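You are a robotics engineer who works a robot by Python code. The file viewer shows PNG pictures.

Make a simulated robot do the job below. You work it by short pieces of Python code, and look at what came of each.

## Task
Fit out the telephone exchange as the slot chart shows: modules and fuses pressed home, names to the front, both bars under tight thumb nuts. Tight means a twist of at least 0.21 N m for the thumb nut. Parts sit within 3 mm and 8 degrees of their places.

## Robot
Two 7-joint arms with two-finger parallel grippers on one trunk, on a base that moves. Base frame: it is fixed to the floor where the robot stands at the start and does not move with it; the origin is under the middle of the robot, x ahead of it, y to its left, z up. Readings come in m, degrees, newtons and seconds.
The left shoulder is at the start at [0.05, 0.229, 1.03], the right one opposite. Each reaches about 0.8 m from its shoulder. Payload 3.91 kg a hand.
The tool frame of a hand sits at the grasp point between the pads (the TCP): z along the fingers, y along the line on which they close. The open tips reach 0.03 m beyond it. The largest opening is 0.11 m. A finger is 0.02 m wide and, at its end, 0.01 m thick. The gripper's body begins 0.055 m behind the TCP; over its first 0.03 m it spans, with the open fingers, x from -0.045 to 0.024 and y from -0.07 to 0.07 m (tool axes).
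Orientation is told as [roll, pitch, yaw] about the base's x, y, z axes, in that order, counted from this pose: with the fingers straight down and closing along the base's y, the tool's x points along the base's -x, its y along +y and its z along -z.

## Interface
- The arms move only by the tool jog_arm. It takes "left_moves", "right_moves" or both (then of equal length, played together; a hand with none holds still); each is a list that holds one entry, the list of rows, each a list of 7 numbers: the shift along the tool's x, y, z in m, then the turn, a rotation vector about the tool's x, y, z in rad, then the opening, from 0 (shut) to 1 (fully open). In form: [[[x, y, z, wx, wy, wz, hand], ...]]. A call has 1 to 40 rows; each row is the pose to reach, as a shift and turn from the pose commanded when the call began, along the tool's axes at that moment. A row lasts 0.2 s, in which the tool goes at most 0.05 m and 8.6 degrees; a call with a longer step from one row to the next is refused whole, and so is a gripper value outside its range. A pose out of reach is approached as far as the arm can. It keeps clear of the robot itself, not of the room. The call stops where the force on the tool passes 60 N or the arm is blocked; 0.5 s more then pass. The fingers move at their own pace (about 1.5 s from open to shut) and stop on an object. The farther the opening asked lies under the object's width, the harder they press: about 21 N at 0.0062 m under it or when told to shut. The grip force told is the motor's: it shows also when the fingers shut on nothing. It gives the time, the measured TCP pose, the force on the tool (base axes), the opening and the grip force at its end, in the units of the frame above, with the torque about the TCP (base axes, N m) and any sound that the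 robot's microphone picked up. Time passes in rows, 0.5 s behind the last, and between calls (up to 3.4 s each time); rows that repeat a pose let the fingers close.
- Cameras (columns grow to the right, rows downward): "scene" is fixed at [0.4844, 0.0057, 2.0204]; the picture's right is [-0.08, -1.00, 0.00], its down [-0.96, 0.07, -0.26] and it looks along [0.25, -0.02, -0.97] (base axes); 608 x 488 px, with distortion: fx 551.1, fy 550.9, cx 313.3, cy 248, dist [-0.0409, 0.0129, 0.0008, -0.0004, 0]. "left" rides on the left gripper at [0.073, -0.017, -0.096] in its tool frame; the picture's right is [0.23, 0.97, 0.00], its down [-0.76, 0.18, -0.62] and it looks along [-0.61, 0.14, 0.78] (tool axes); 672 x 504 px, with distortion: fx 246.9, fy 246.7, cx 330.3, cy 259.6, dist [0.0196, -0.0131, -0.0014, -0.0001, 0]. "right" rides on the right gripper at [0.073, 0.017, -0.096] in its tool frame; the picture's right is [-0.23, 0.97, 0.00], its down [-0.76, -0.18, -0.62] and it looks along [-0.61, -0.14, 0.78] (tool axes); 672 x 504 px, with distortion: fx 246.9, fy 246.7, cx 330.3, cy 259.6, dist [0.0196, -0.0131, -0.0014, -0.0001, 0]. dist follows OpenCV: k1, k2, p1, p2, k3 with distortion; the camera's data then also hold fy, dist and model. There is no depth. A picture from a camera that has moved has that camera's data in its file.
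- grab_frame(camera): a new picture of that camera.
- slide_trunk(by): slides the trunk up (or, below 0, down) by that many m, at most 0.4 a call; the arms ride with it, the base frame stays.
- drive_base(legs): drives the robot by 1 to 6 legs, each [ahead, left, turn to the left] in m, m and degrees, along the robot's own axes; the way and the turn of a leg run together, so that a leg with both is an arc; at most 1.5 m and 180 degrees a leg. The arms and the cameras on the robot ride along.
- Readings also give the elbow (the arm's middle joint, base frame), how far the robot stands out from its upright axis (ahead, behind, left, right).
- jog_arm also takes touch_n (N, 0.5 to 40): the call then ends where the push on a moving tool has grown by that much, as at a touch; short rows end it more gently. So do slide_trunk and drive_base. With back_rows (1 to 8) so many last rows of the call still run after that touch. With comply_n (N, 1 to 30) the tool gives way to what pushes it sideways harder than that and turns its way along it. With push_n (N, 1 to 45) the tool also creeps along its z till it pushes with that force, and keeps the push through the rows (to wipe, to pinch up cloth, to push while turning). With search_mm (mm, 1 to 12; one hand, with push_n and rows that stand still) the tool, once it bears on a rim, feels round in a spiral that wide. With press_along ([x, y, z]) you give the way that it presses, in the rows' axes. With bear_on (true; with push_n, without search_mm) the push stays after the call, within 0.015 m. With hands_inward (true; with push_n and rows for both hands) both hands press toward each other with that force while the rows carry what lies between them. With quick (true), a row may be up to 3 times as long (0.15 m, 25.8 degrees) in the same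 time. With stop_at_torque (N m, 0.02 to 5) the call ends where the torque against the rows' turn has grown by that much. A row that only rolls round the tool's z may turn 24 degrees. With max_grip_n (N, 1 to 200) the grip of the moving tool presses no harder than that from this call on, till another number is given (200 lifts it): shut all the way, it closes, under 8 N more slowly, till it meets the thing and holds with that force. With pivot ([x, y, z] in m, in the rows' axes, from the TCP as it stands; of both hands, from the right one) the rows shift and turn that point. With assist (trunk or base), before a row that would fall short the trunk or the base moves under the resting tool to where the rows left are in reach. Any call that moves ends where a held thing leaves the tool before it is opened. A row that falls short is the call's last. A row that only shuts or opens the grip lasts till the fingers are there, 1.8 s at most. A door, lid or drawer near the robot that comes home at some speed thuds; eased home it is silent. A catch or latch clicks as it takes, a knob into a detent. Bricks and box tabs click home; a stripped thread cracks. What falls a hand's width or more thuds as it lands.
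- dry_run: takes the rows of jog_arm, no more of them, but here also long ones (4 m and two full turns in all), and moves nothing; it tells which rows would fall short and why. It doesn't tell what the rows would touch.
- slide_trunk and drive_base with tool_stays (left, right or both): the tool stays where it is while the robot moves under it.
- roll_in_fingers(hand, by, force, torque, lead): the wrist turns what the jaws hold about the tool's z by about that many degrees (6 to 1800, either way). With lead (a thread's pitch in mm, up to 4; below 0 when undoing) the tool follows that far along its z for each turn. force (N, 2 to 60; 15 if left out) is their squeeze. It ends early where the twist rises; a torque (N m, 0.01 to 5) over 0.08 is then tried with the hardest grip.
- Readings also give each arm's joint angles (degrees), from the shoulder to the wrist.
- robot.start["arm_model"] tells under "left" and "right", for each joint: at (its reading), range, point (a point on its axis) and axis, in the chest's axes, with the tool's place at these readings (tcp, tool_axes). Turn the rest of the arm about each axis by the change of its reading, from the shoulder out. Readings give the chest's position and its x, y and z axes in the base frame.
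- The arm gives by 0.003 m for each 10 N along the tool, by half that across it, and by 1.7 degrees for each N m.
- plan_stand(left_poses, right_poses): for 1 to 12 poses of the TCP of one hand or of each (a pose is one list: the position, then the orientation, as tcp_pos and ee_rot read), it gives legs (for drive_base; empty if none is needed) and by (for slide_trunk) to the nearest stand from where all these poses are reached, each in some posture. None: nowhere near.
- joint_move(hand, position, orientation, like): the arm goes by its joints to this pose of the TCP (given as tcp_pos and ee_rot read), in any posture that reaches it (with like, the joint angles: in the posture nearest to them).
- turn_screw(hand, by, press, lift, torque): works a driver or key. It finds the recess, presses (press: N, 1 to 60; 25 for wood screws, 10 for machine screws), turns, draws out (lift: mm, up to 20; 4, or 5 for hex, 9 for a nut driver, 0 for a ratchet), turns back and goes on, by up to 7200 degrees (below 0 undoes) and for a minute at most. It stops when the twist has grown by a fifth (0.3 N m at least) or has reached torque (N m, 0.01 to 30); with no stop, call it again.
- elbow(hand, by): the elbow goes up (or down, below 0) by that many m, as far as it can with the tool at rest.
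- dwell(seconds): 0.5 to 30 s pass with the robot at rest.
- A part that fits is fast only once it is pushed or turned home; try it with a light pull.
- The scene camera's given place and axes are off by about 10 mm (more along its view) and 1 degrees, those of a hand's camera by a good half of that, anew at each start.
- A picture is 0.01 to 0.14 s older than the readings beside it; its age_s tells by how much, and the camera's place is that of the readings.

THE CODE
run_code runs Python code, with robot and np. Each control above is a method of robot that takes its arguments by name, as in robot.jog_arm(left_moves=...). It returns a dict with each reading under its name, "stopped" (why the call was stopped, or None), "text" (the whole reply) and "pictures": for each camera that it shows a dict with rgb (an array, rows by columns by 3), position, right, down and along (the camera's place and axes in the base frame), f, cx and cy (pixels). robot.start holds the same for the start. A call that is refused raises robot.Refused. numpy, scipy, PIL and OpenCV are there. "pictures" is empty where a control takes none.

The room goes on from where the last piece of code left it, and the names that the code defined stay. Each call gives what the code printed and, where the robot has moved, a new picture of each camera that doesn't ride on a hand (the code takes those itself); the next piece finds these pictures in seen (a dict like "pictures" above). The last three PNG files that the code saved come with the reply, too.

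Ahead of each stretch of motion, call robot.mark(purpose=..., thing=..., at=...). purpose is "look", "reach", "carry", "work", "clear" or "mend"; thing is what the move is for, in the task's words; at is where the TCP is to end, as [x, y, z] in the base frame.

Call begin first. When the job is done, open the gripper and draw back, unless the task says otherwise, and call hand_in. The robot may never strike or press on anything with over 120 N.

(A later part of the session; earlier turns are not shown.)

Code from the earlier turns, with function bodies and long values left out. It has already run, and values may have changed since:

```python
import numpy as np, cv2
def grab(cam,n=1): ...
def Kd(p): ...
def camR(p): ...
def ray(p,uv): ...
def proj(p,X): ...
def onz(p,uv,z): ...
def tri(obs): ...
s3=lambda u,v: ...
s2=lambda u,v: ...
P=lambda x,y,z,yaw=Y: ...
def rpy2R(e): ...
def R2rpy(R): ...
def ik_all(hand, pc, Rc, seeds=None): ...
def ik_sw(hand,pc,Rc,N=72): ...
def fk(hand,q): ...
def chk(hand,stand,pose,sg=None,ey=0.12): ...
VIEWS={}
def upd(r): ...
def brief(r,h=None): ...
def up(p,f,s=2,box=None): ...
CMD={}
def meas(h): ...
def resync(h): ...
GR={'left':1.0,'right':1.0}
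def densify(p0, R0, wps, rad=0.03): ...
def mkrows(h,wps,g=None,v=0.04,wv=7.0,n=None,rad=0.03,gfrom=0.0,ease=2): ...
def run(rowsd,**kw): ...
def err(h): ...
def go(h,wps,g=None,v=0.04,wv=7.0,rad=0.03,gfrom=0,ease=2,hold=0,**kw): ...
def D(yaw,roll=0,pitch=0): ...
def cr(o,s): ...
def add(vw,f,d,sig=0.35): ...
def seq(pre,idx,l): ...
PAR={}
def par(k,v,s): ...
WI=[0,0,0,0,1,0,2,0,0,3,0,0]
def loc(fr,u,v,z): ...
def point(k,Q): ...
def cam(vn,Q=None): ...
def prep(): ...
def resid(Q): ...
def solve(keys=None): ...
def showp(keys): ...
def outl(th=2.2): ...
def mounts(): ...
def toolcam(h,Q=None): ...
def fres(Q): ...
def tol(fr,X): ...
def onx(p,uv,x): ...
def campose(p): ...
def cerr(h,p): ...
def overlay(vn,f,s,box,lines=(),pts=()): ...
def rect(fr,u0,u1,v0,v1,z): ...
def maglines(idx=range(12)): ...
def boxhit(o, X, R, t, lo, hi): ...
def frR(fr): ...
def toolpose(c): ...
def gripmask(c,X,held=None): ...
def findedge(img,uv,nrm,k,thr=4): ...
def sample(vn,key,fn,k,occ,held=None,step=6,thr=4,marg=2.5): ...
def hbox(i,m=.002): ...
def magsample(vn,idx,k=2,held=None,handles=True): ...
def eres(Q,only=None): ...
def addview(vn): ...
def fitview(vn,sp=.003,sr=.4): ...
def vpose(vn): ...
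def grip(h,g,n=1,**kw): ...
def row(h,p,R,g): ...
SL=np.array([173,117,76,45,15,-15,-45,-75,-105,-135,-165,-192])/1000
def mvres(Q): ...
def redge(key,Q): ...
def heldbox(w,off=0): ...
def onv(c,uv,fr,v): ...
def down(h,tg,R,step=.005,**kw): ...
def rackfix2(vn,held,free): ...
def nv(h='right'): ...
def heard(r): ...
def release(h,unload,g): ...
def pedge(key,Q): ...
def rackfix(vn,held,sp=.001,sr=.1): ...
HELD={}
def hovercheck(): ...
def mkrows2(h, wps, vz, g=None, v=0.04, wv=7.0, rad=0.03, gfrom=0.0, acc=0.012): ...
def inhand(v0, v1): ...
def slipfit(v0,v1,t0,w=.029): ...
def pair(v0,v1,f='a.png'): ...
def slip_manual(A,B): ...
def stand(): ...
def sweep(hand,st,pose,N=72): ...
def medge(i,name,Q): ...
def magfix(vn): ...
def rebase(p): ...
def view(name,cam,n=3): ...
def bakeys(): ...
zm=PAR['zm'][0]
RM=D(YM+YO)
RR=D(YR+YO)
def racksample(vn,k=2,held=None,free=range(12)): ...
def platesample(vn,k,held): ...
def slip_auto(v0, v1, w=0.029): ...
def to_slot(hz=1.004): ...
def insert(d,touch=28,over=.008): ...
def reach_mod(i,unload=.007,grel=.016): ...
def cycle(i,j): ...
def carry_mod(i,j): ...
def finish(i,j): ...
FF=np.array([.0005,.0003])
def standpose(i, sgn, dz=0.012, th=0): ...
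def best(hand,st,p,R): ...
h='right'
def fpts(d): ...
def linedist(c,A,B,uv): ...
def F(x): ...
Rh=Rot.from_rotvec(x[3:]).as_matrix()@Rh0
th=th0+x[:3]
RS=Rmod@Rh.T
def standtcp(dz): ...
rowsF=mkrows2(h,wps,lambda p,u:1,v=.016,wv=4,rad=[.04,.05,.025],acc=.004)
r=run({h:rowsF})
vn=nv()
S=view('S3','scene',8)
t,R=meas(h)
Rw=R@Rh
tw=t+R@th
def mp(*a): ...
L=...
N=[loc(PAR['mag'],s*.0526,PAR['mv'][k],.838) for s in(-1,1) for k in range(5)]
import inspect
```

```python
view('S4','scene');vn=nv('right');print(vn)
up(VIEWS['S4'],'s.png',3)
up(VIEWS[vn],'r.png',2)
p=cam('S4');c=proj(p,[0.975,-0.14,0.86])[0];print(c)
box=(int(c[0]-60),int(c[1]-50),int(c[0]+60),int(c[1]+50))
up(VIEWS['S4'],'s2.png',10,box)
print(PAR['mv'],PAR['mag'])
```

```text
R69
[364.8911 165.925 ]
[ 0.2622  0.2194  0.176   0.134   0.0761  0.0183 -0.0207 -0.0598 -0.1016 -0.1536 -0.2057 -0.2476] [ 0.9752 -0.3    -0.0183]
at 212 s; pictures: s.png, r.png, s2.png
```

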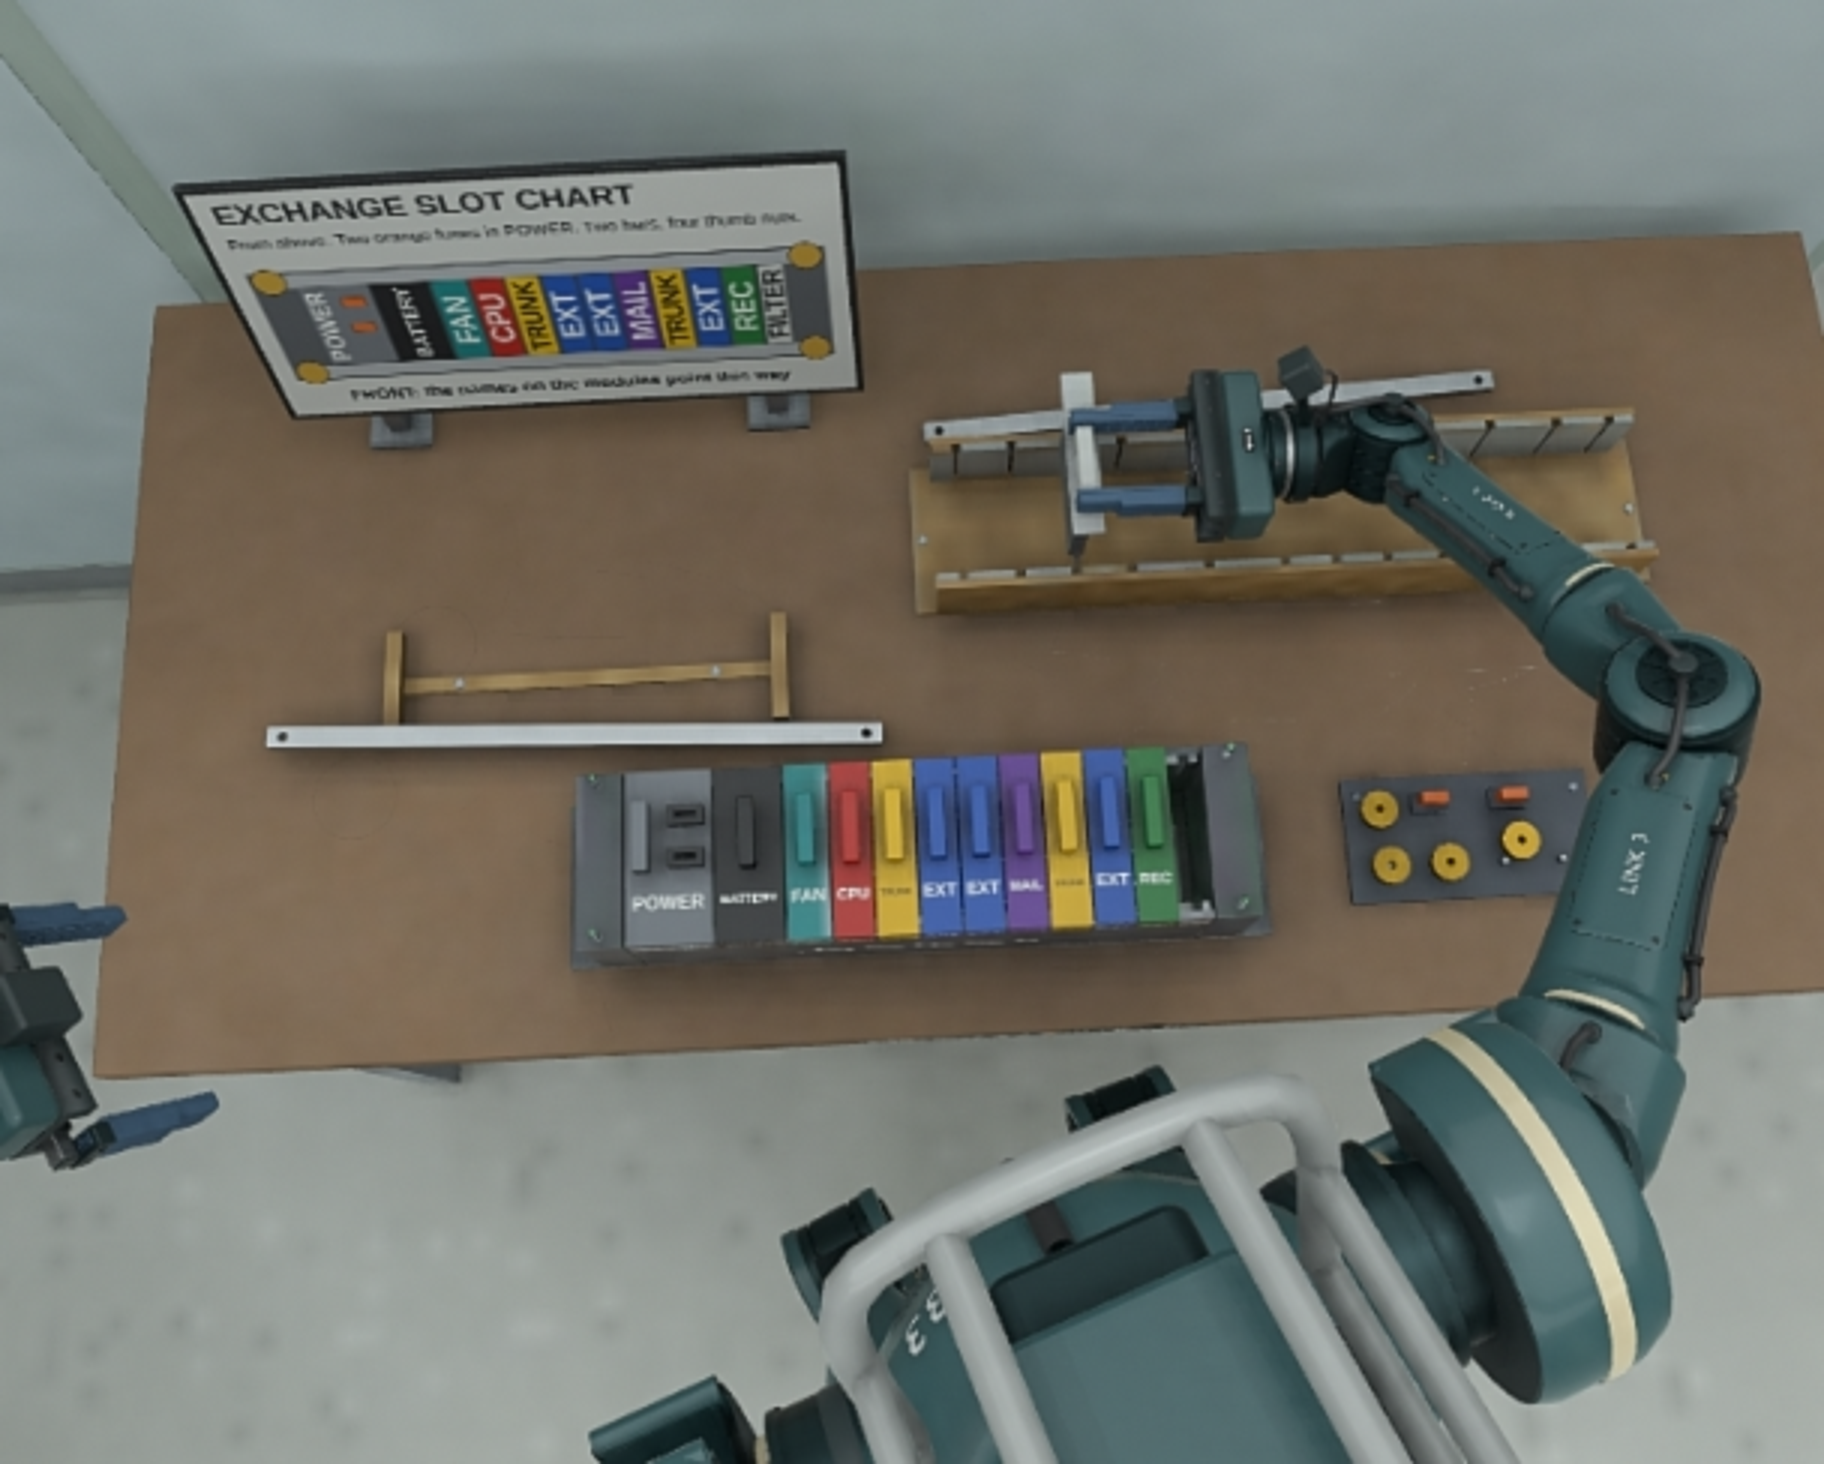

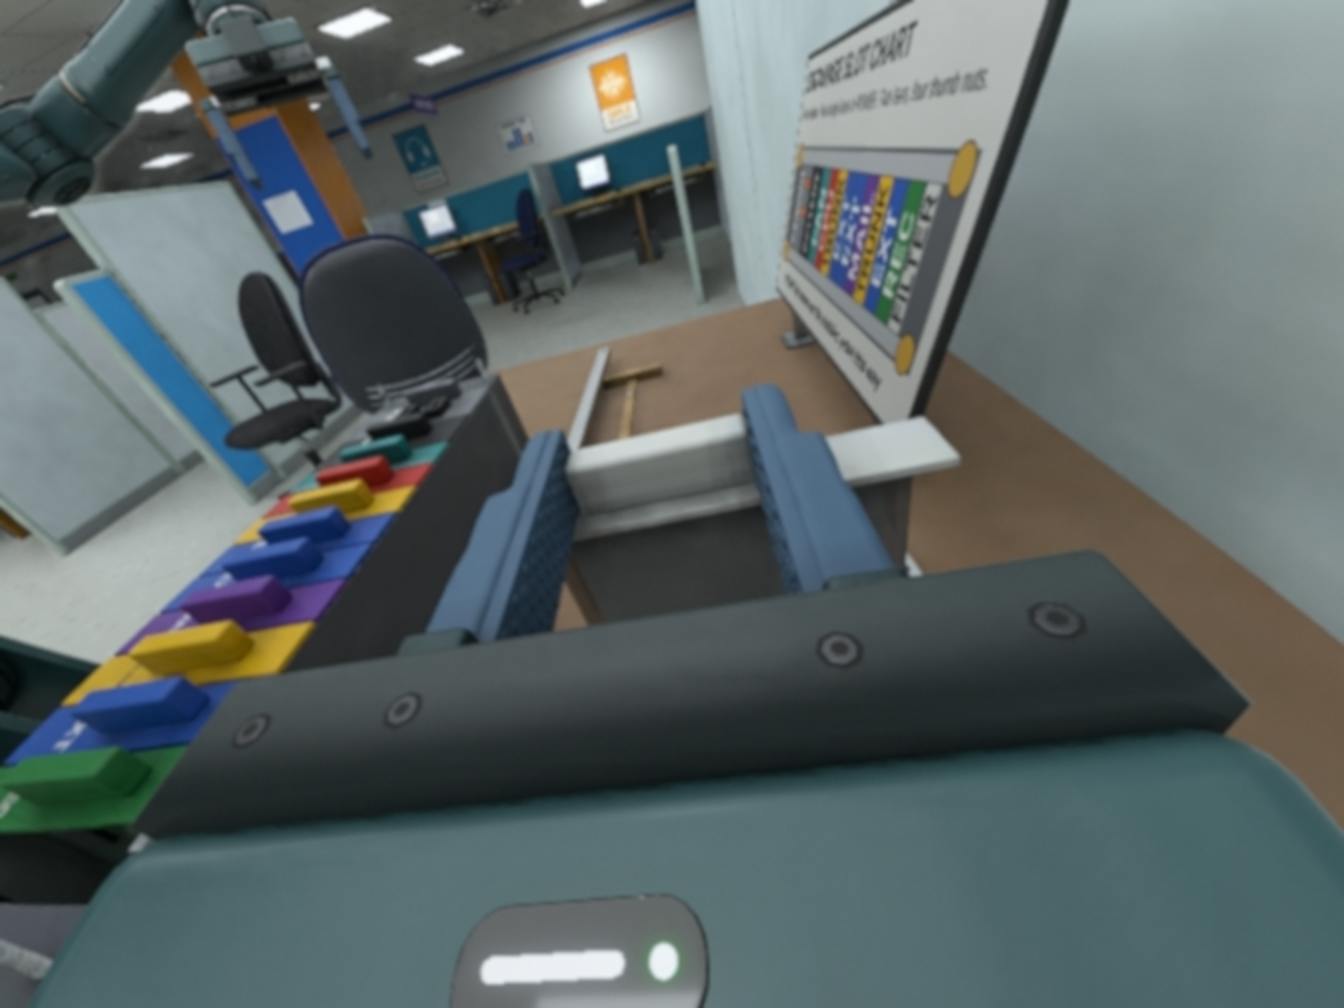

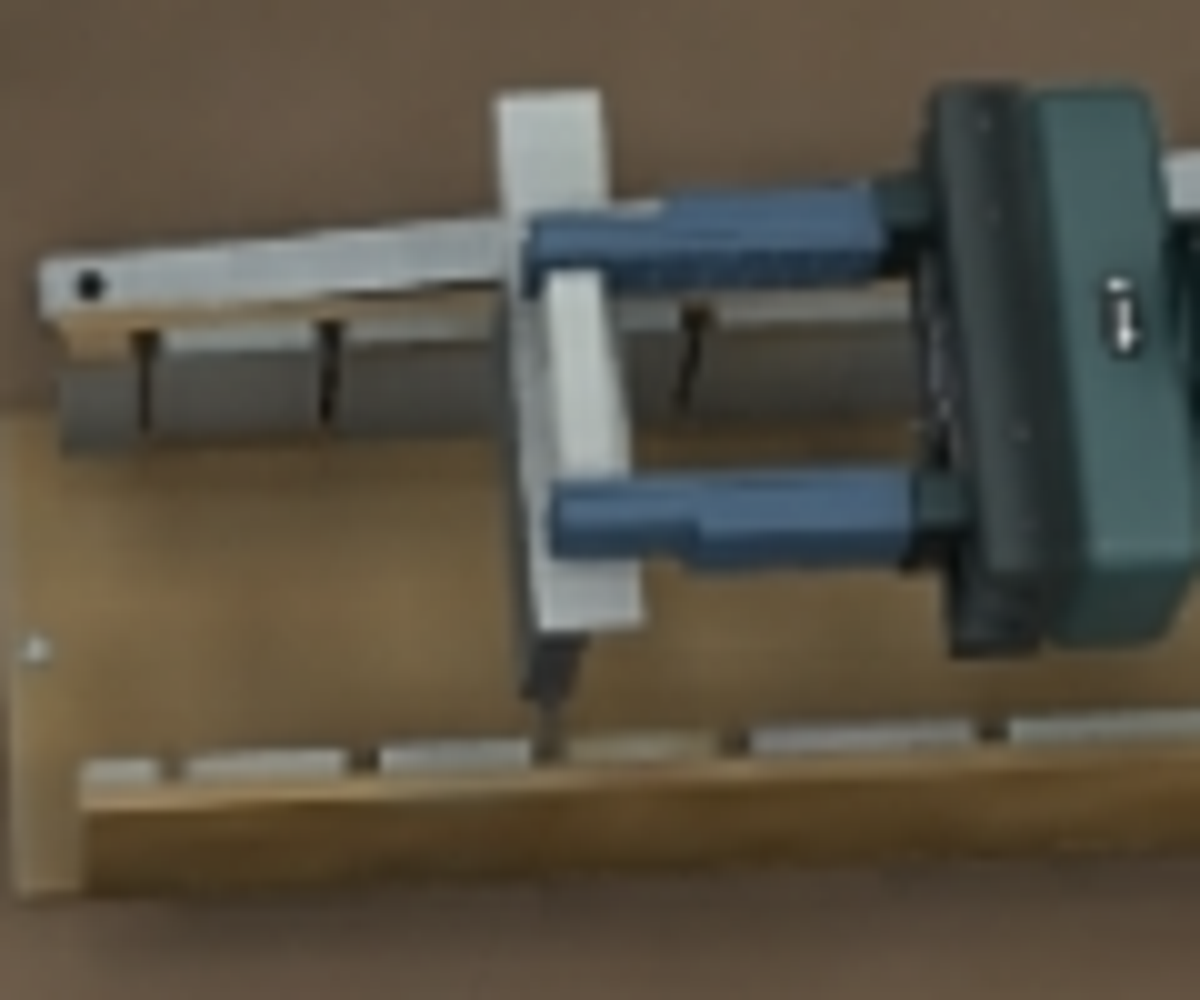

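```python
h='right'
tg=standtcp(0.012)+[0,-0.0007,0]
robot.mark(purpose='mend',thing='FILTER module',at=[float(x) for x in tg])
r=down(h,tg,RS,step=.005,touch_n=5)
view('S5','scene');vn=nv('right')
up(VIEWS['S5'],'s2.png',10,box);up(VIEWS[vn],'r.png',2)
```

```text
t=214.6 stop=None
 right: p=[0.9656, -0.1467, 0.8977] e=[-146.0, 87.8, 123.3] F=[0.3, -1.4, -0.4] T=[-0.05, 0.02, 0.01] w=0.0491 g=21.4 q=[59.4, 45.4, -92.9, 46.3, 15.1, 72.8, -123.9]
 meas-cmd [ 0.14 -0.53 -0.78] [-0.19 -0.09 -0.09]
at 215 s; pictures: scene, s2.png, r.png
```

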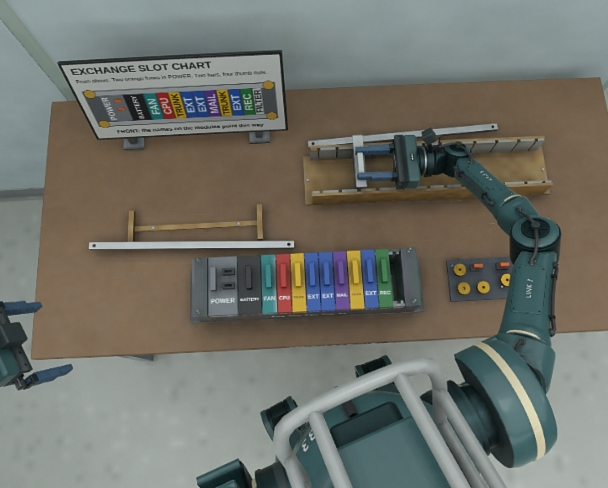

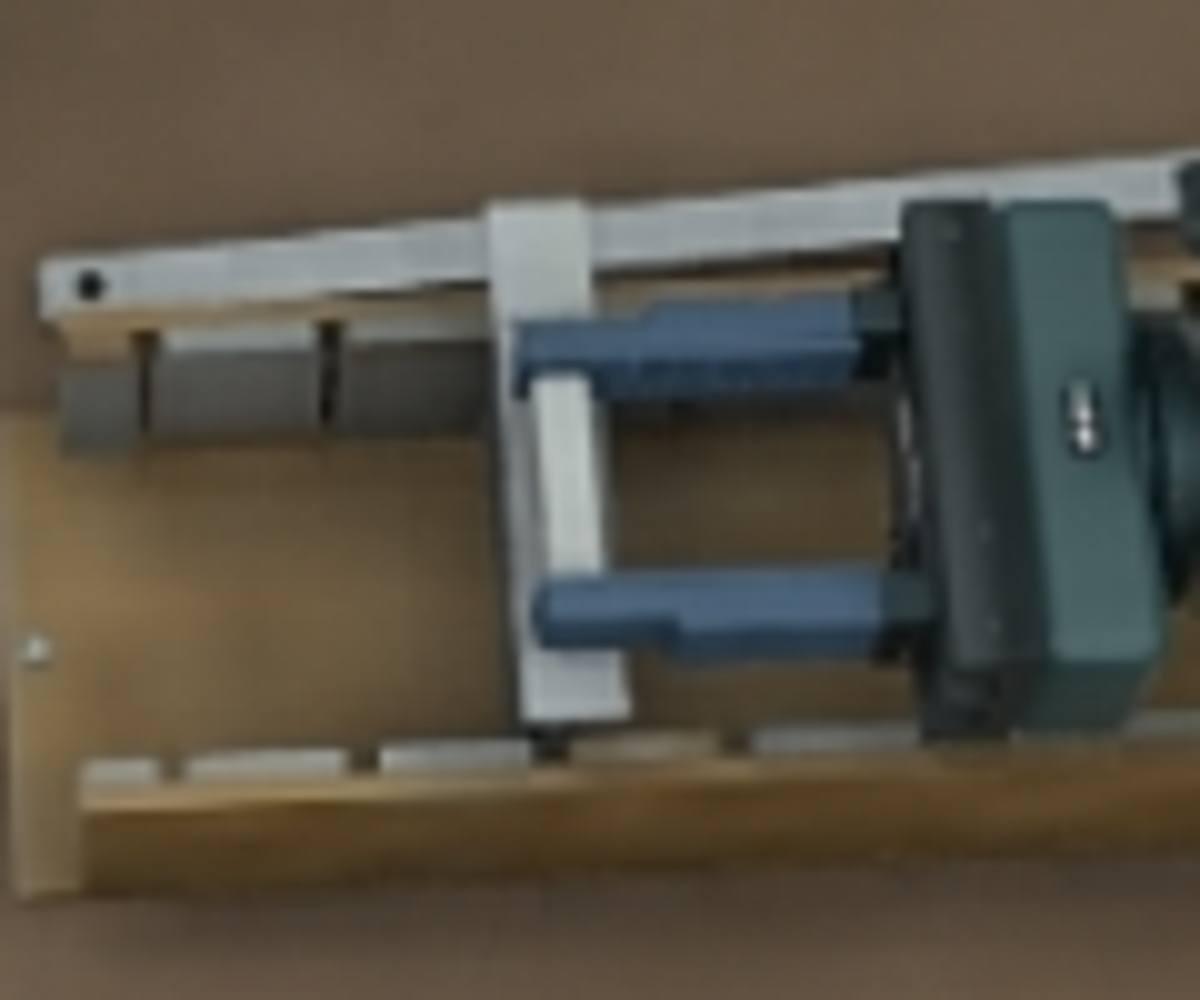

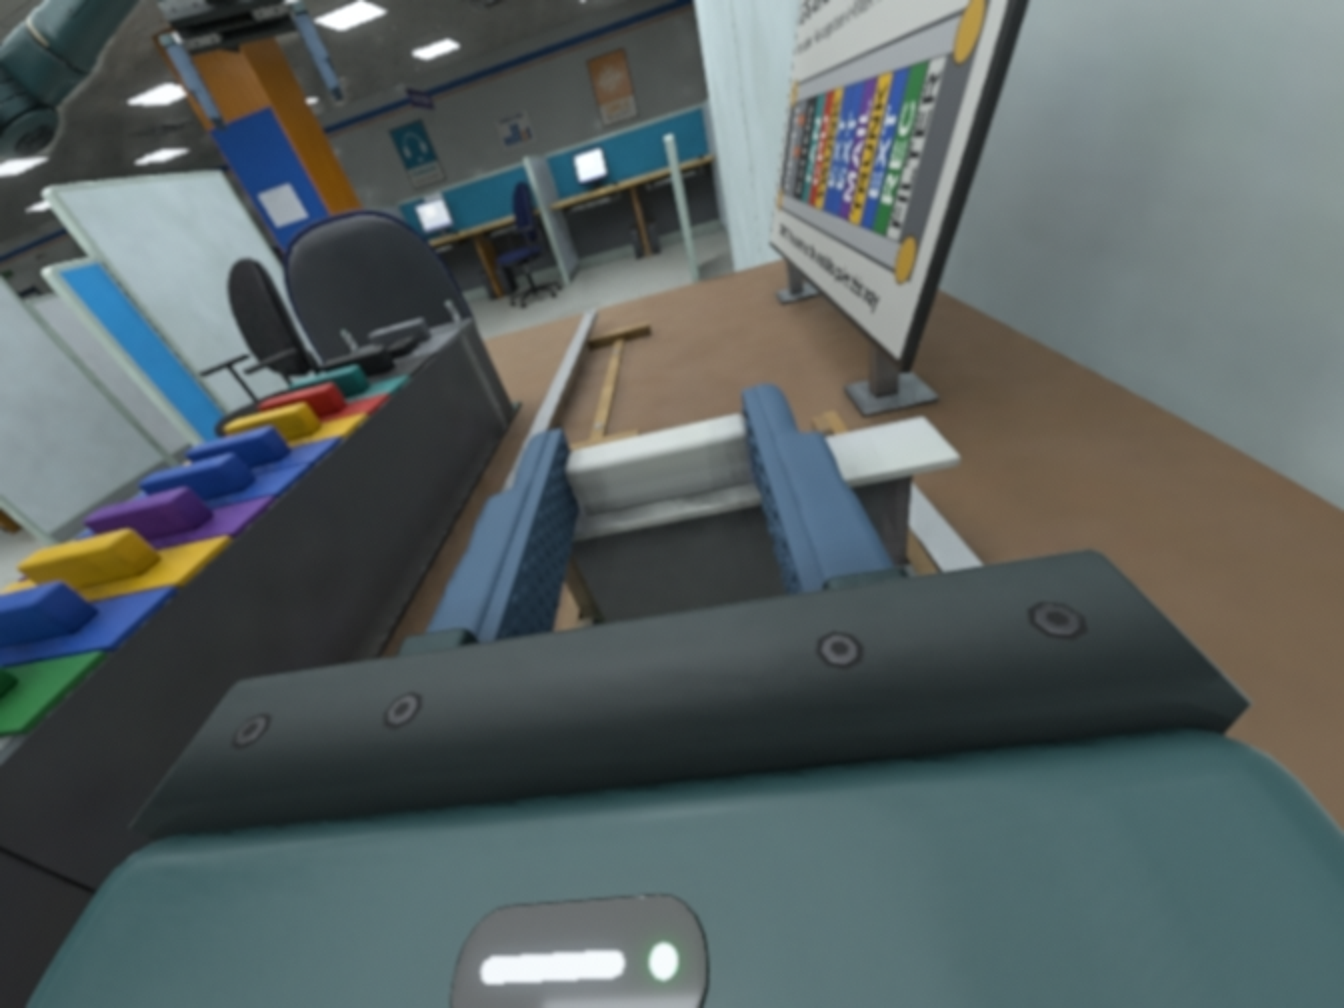

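```python
print(HELD, stand())
```

```text
{'b': array([-0.0033,  0.    ,  0.1146]), 't': array([-0.003 ,  0.    ,  0.0316]), 'i': 6, 'j': 11, 'vg': 'R61'} (0.3368, -0.0818, np.float64(19.918982267458222), 1.1728)
at 215 s; pictures: none, as the robot has not moved
```

```python
st=stand()
for nm,p in [('hold',loc(PAR['mag'],-.002,PAR['mv'][2],zm+.0315)),('holdup',loc(PAR['mag'],-.002,PAR['mv'][2],1.0)),('mid',np.array([.85,-.15,1.03])),('slot',loc(PAR['rack'],0,SL[11],.911)),('slotup',loc(PAR['rack'],0,SL[11],1.01))]:
    for yaw in(-181,-90,-1):
        print(nm,yaw,best('right',st,p,D(yaw)))
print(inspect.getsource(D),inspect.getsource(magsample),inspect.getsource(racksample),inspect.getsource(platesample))
print(PAR['mu'],FF,RM,RR)
```

```text
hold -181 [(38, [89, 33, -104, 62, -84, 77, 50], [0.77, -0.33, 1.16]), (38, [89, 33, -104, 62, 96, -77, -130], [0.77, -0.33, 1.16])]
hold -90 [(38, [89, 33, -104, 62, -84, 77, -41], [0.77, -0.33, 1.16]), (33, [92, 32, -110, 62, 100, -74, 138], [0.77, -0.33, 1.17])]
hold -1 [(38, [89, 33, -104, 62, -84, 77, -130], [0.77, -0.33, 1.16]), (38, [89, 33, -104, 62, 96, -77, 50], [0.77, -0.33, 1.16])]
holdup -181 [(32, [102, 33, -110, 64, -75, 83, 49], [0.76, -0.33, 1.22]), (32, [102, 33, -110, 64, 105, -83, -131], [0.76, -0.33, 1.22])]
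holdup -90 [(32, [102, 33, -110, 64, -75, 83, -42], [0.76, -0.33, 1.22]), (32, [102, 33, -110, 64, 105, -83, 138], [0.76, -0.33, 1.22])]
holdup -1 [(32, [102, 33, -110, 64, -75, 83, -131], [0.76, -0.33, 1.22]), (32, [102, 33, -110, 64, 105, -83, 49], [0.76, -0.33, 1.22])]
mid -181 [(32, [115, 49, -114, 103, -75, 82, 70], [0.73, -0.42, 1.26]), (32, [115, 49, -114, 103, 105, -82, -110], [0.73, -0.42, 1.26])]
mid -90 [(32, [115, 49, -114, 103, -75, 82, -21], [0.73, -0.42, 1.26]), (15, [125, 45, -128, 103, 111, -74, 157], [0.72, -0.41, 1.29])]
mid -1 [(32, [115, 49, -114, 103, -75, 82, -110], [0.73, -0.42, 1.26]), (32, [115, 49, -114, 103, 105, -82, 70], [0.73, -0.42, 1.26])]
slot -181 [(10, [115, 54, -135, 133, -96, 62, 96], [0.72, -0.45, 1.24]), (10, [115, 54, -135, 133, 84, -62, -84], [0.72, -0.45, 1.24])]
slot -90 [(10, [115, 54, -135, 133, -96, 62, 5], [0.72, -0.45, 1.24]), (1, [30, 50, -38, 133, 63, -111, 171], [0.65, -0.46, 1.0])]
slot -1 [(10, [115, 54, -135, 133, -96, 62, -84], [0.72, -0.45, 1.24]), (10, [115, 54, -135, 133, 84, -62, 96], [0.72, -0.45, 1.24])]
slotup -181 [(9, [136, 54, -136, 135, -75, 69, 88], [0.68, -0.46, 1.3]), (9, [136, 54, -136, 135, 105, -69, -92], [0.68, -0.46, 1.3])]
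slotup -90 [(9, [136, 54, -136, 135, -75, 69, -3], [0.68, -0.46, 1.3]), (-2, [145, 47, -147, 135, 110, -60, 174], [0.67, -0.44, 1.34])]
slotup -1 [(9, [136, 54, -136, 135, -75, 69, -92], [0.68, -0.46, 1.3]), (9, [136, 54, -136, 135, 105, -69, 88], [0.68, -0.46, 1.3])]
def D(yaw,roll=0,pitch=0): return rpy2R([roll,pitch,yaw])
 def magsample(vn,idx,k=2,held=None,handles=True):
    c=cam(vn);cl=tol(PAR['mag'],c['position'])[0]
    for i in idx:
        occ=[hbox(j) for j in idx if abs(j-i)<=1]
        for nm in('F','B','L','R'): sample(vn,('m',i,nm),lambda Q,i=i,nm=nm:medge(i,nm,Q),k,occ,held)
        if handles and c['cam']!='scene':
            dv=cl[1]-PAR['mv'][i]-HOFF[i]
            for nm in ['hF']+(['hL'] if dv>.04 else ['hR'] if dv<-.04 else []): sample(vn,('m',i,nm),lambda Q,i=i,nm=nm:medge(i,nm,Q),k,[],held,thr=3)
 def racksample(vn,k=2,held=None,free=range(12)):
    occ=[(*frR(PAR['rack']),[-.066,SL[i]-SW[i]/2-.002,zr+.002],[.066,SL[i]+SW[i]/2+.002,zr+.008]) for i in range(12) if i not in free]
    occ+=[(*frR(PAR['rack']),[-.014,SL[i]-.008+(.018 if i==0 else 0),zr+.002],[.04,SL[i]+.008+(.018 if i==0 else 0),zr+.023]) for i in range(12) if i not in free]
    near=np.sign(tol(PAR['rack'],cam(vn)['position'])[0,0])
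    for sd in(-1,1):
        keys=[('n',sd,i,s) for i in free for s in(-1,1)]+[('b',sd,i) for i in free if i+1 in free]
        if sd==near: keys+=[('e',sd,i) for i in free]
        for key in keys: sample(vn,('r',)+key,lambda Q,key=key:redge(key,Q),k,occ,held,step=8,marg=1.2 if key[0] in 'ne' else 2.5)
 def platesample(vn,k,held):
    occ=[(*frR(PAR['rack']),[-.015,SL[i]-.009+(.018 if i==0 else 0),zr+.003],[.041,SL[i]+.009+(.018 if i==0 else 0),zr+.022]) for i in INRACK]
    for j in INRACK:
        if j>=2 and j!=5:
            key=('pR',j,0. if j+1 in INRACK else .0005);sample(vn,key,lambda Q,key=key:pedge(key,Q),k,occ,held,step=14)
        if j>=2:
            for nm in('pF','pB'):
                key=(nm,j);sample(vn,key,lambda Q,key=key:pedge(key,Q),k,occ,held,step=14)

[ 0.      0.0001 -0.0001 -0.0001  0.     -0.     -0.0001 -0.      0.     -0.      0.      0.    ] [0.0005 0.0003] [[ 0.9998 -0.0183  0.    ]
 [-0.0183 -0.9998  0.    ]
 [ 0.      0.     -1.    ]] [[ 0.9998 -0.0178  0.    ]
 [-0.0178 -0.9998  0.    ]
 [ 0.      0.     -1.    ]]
at 215 s; pictures: none, as the robot has not moved
```

```python
h='right'
tg=standtcp(0.004)+[0,-0.0005,0]
r=down(h,tg,RS,step=.004,touch_n=3)
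r=run({h:[[0,0,0,0,0,0,.064/.11]]});brief(r,h);heard(r)
view('S5','scene');vn=nv('right')
up(VIEWS['S5'],'s2.png',10,box);up(VIEWS[vn],'r.png',2)
RM2=D(-1.05)
tg=loc(PAR['mag'],-.002,PAR['mv'][2],zm+.0315)
p0=CMD[h][0]
hov=np.r_[tg[:2],.955]
wps=[(p0+[0,-.004,.04],RS),(np.r_[tg[:2],.975],RM2),(hov,RM2)]
rows=mkrows(h,wps,g=.024/.11,gfrom=1.2,v=.03,rad=[.015,.012],ease=3)
print(len(rows),robot.dry_run(right_moves=[rows])['text'])
pts,rs,us=densify(*CMD[h],wps,[.015,.012])
C=np.array([[x,y,z] for x in(-.045,.024) for y in(-.07,.07) for z in(-.055,-.085)]);Fg=np.array([[x,y,.0295] for x in(-.01,.01) for y in(-.042,.042)])
for k in range(0,len(pts),12): print(round(us[k],2),(pts[k]+rs[k].apply(C))[:,2].min().round(3),(pts[k]+rs[k].apply(Fg))[:,2].min().round(3))
```

```text
t=215.8 stop=None
 right: p=[0.9642, -0.1449, 0.8896] e=[-147.6, 87.9, 121.7] F=[-1.1, -1.5, -0.1] T=[-0.21, 0.0, -0.12] w=0.0492 g=20.6 q=[58.6, 44.0, -92.7, 43.9, 15.0, 74.0, -124.3]
 meas-cmd [-1.26  1.07 -0.88] [-0.25 -0.2  -0.09]
t=216.6 stop=None
 right: p=[0.9652, -0.1449, 0.8908] e=[-148.0, 88.0, 121.4] F=[0.3, 1.2, 0.1] T=[0.02, -0.01, 0.0] w=0.0643 g=0.1 q=[58.7, 44.1, -92.6, 44.2, 15.0, 73.9, -124.2]
   left_mean force [0.07, 0.17, -0.11]
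   right_mean force [-0.1, -0.29, -0.04]
23 every row is in reach
0.0 0.841 0.881
0.19 0.848 0.888
0.38 0.856 0.896
0.56 0.863 0.903
0.77 0.872 0.912
0.98 0.88 0.92
1.17 0.893 0.916
1.33 0.91 0.912
1.48 0.931 0.913
1.63 0.957 0.917
1.77 0.986 0.925
1.94 1.016 0.936
2.18 1.024 0.94
2.48 1.02 0.936
2.68 1.016 0.932
2.8 1.014 0.93
2.92 1.012 0.927
at 217 s; pictures: scene, s2.png, r.png
```

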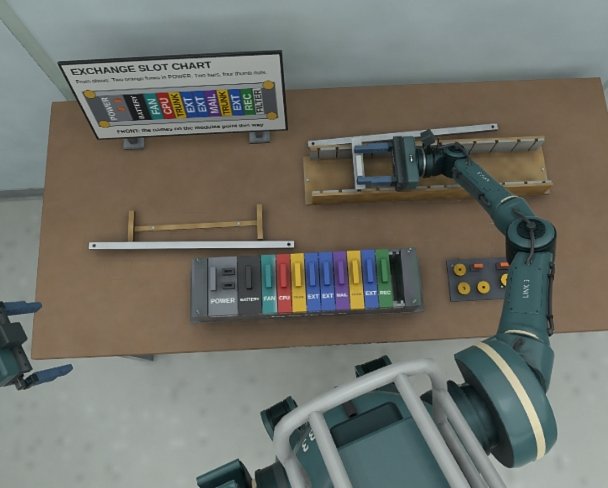

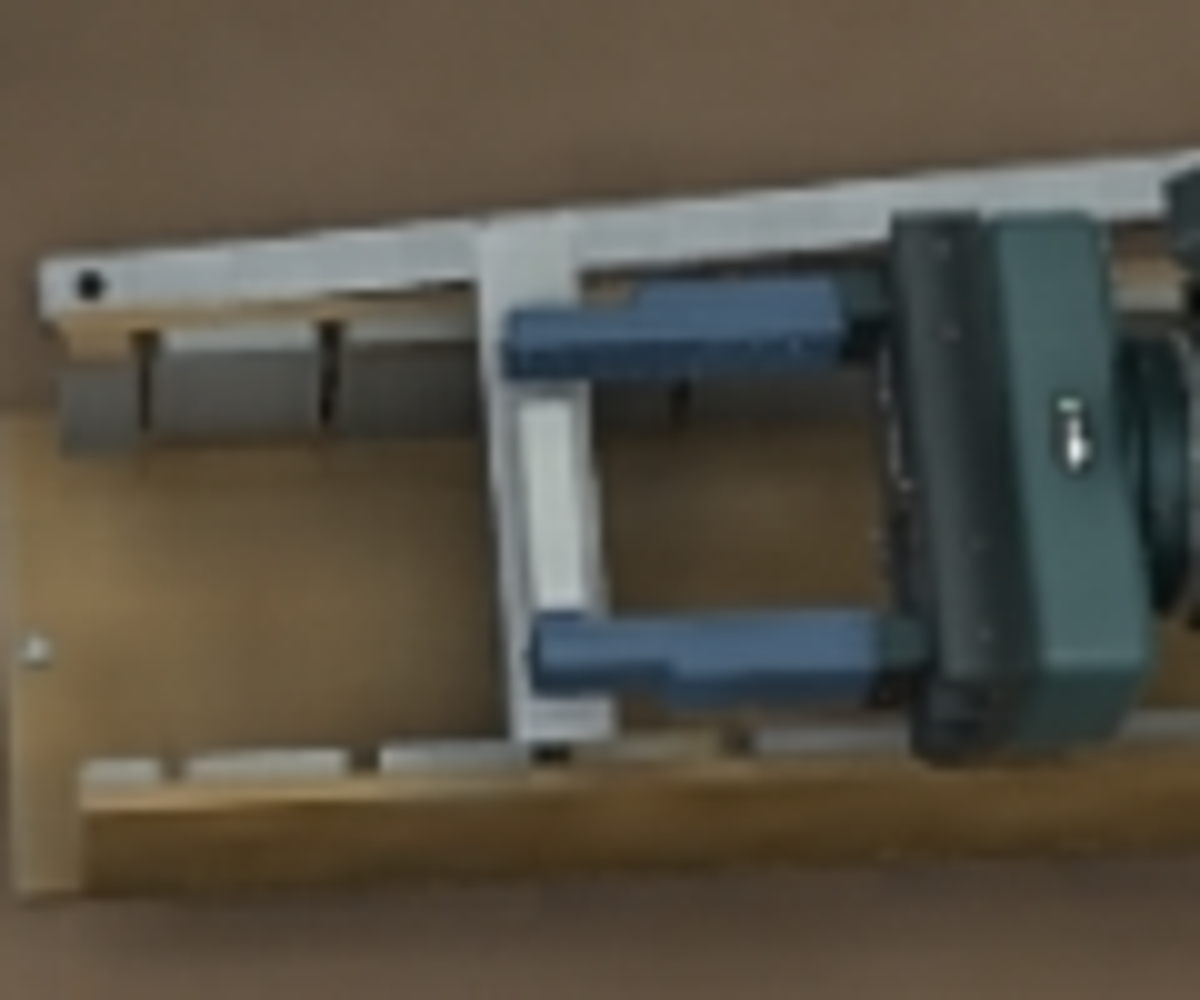

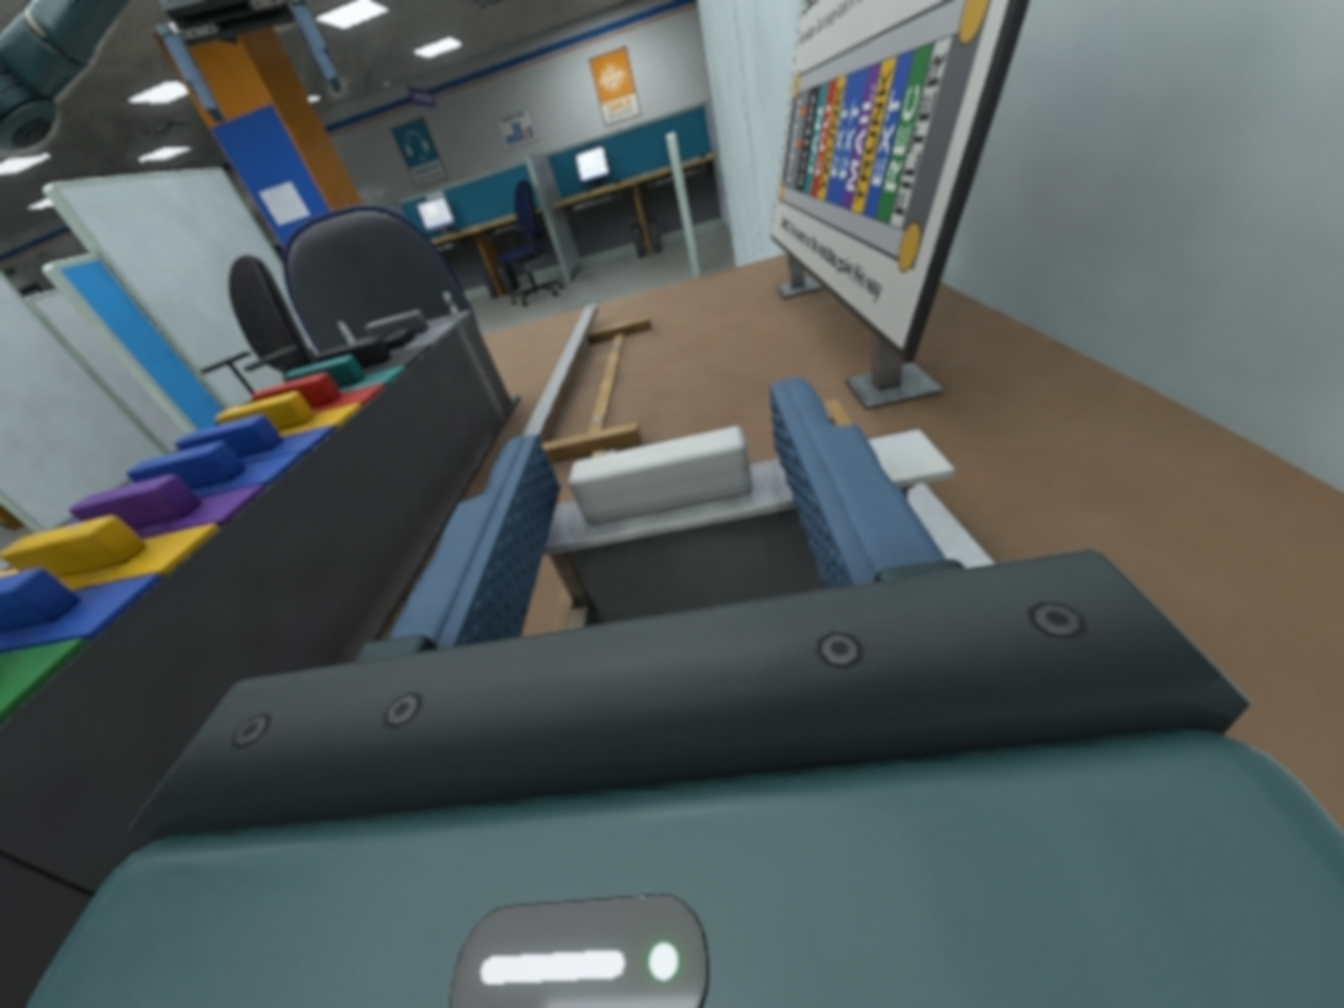

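```python
robot.mark(purpose='mend',thing='FILTER module',at=tg.tolist())
hov=np.r_[tg[:2],.93]
wps=[(p0+[0,-.004,.042],RS),(np.r_[tg[:2],.975],RM2),(hov,RM2)]
rows=mkrows(h,wps,g=.024/.11,gfrom=1.2,v=.03,rad=[.015,.015],ease=3)
r=run({h:rows});brief(r,h);heard(r);print(err(h))
vn=nv();print(vn)
Lp_=lambda u,v,z:loc(PAR['mag'],u,PAR['mv'][2]+v,zm+z)
L=[(Lp_(-.0625,.012,0),Lp_(.0625,.012,0)),(Lp_(-.0625,-.012,0),Lp_(.0625,-.012,0)),(Lp_(-.0625,-.012,0),Lp_(-.0625,.012,0)),(Lp_(.0625,-.012,0),Lp_(.0625,.012,0)),
 (Lp_(-.037,.0055,.0165),Lp_(.012,.0055,.0165)),(Lp_(-.037,-.0055,.0165),Lp_(.012,-.0055,.0165)),(Lp_(-.037,-.0055,.0165),Lp_(-.037,.0055,.0165))]
addview(vn)
overlay(vn,'a.png',4,(150,30,500,380),L)
up(VIEWS[vn],'r.png',2)
```

```text
t=221.9 stop=None
 right: p=[0.9765, -0.1226, 0.9298] e=[-0.2, 0.1, -1.1] F=[-0.4, 0.4, 0.0] T=[0.01, -0.03, -0.01] w=0.0241 g=0.0 q=[101.4, 29.0, -125.1, 62.9, -66.4, 69.6, -132.6]
(array([ 0.07,  1.35, -0.2 ]), array([-0.2 ,  0.1 , -0.05]))
R72
at 222 s; pictures: scene, a.png, r.png
```

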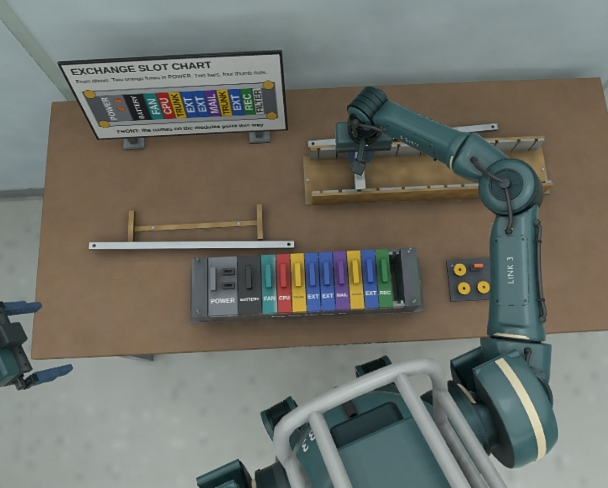

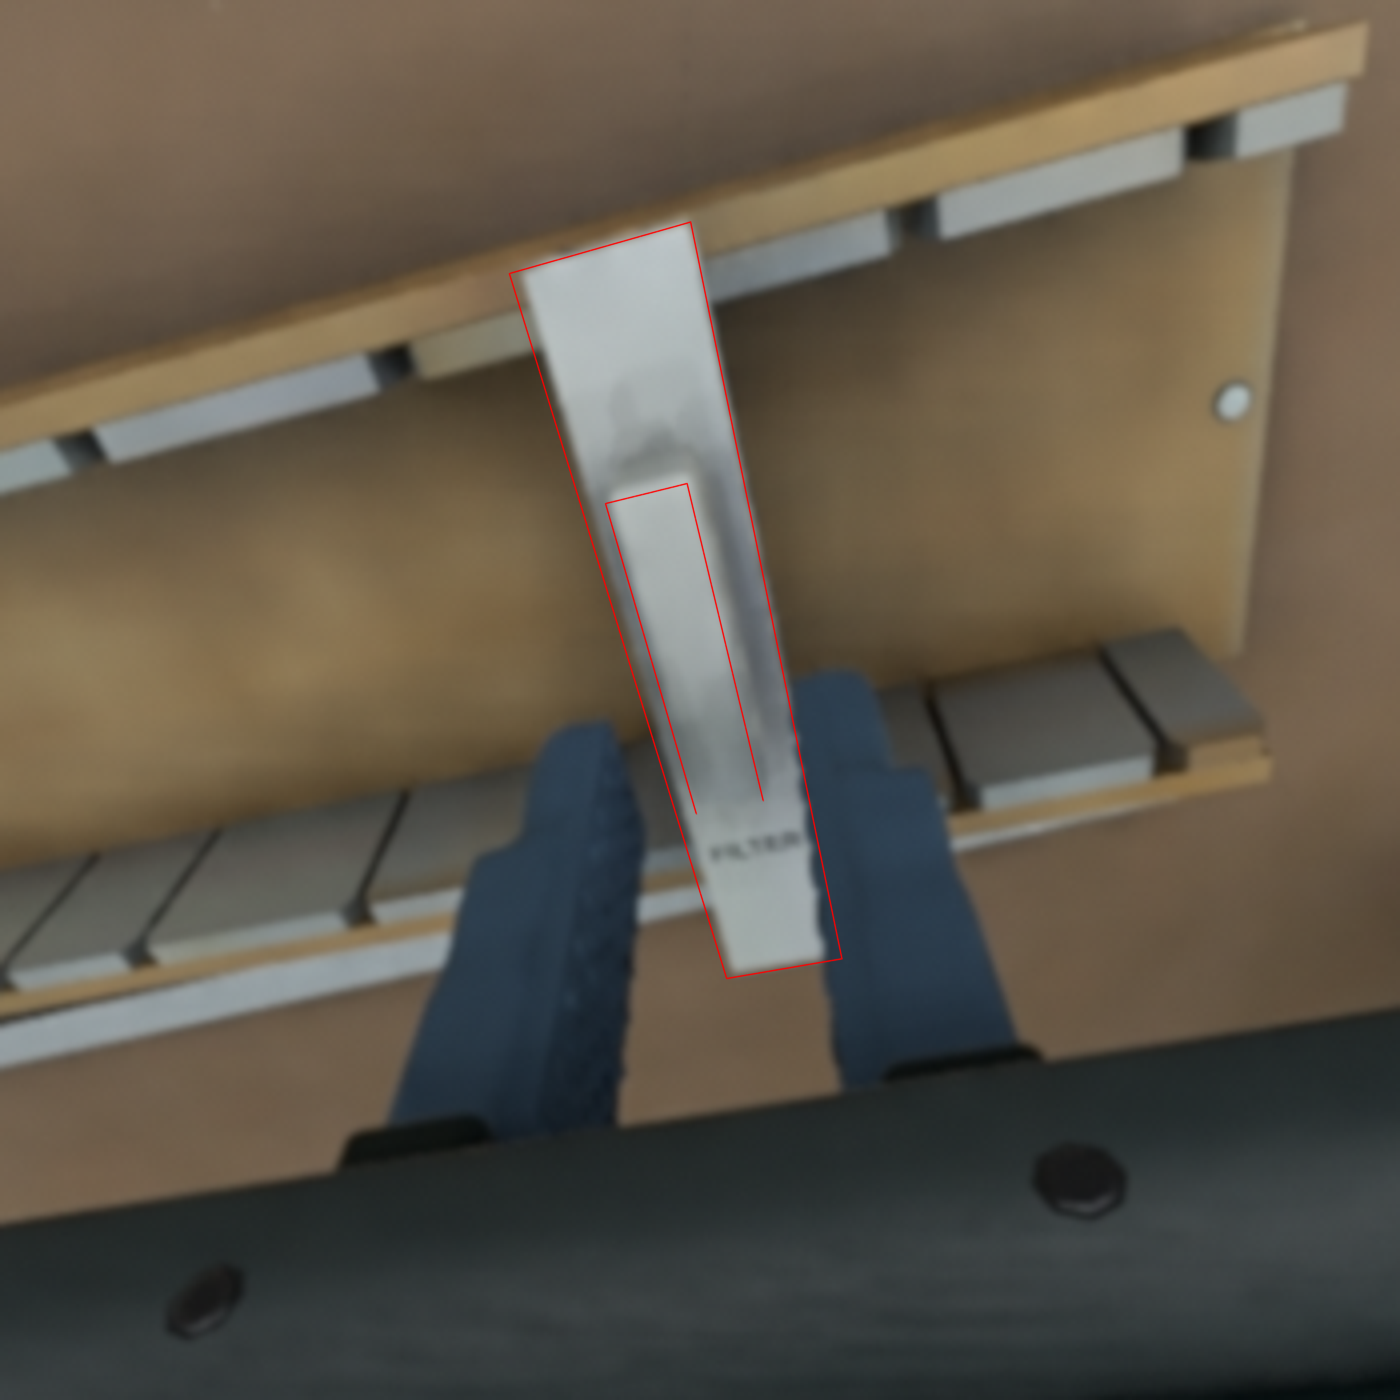

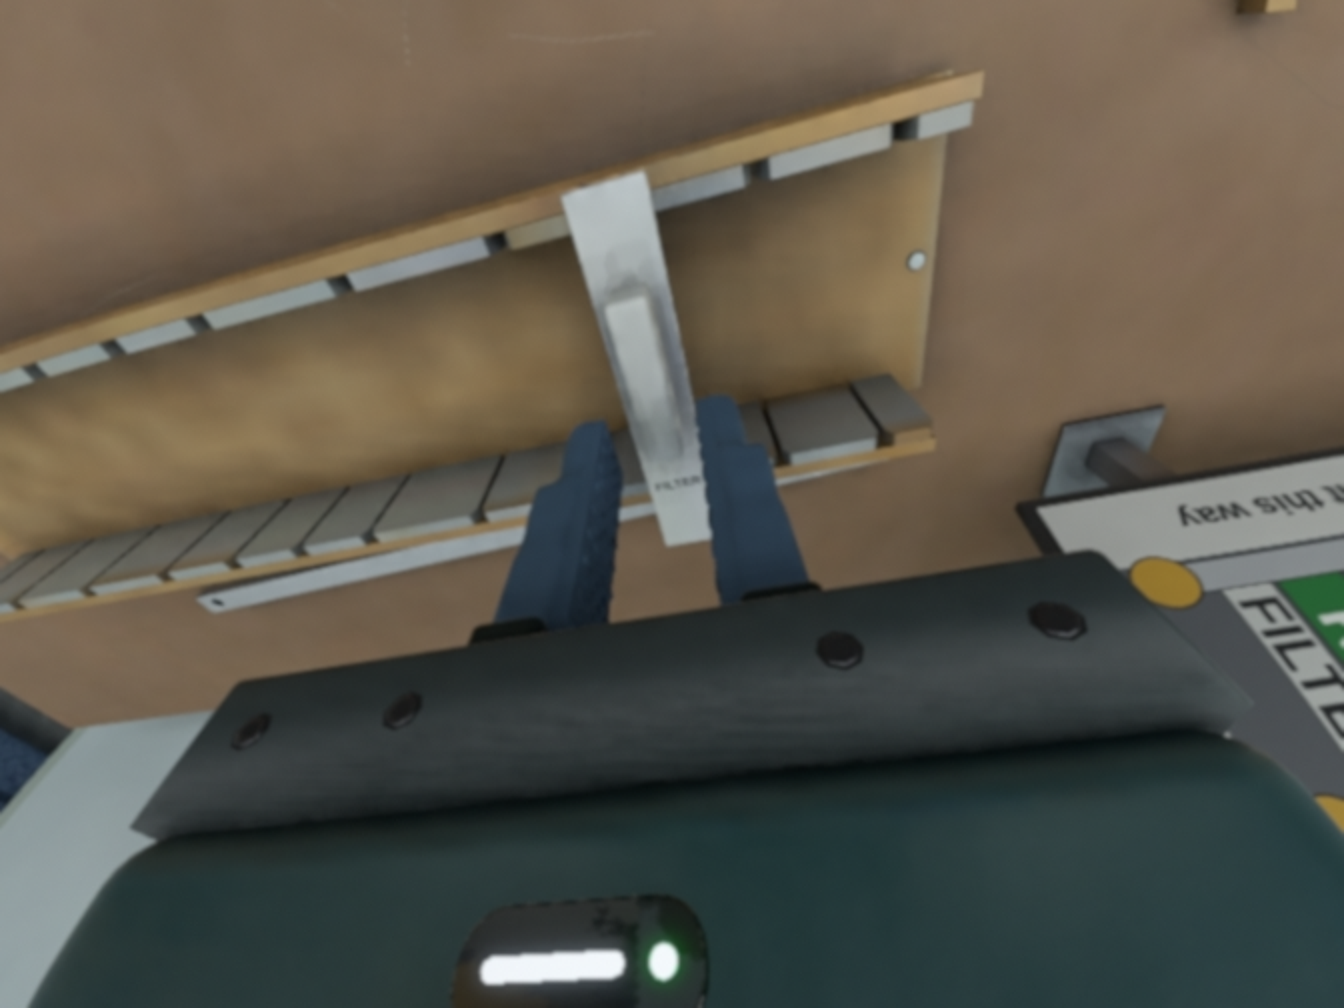

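```python
tg=loc(PAR['mag'],-.002,PAR['mv'][2],zm+.031)
r=down(h,tg,RM2,step=.008,touch_n=6)
r=run({h:[[0,0,0,0,0,0,0.]]});print('grip',r['right_width'],r['right_grasp_force'],r['right_force'])
vg=nv();addview(vg)
# fit on the plate's edges
w=.023/2
def fedge(nm,Q):
    v=Q['mv'][2];l=Q['Lm'][0]/2;z=Q['zm'][0]
    E={'F':((-l,v-w,z),(-l,v+w,z)),'B':((l,v-w,z),(l,v+w,z)),'L':((-l,v+w,z),(l,v+w,z)),'R':((-l,v-w,z),(l,v-w,z))}[nm]
    return loc(Q['mag'],*E[0]),loc(Q['mag'],*E[1])
print(PAR['mw'],PAR['Lm'],WI)
for k in(4,2):
    for nm in 'FBLR': sample(vg,('f',nm),lambda Q,nm=nm:fedge(nm,Q),k,[],None)
    o=fitview(vg,.0015,.12)
t,R=vpose(vg);print(o,tol(PAR['mag'],t)[0]-[0,PAR['mv'][2],zm],R2rpy(R),(t-meas(h)[0])*1000)
overlay(vg,'a.png',4,(150,0,500,380),[fedge(nm,PAR) for nm in 'FBLR'])
```

```text
t=223.2 stop=None
 right: p=[0.9752, -0.1237, 0.9053] e=[-0.2, 0.1, -1.1] F=[-1.1, 0.0, 0.1] T=[0.01, -0.03, -0.01] w=0.0241 g=0.0 q=[98.5, 29.1, -123.8, 62.4, -68.4, 68.2, -132.3]
 meas-cmd [-1.23  0.25 -0.43] [-0.2   0.1  -0.05]
grip 0.011 20.7 [0.0, -0.6, 0.4]
[0.0289 0.0608 0.0235 0.0486 0.0306] [0.1242] [0, 4, 0, 0, 1, 0, 2, 0, 0, 3, 0, 0]
(array([0.5697, 0.2504, 0.9356]), array([-0.0004,  0.0026, -0.0111]), np.float64(0.39197781578144764), 15) [-0.0027  0.0004  0.0316] [-0.2005  0.1026 -1.1111] [0.5697 0.2504 0.9356]
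at 224 s; pictures: scene, a.png
```

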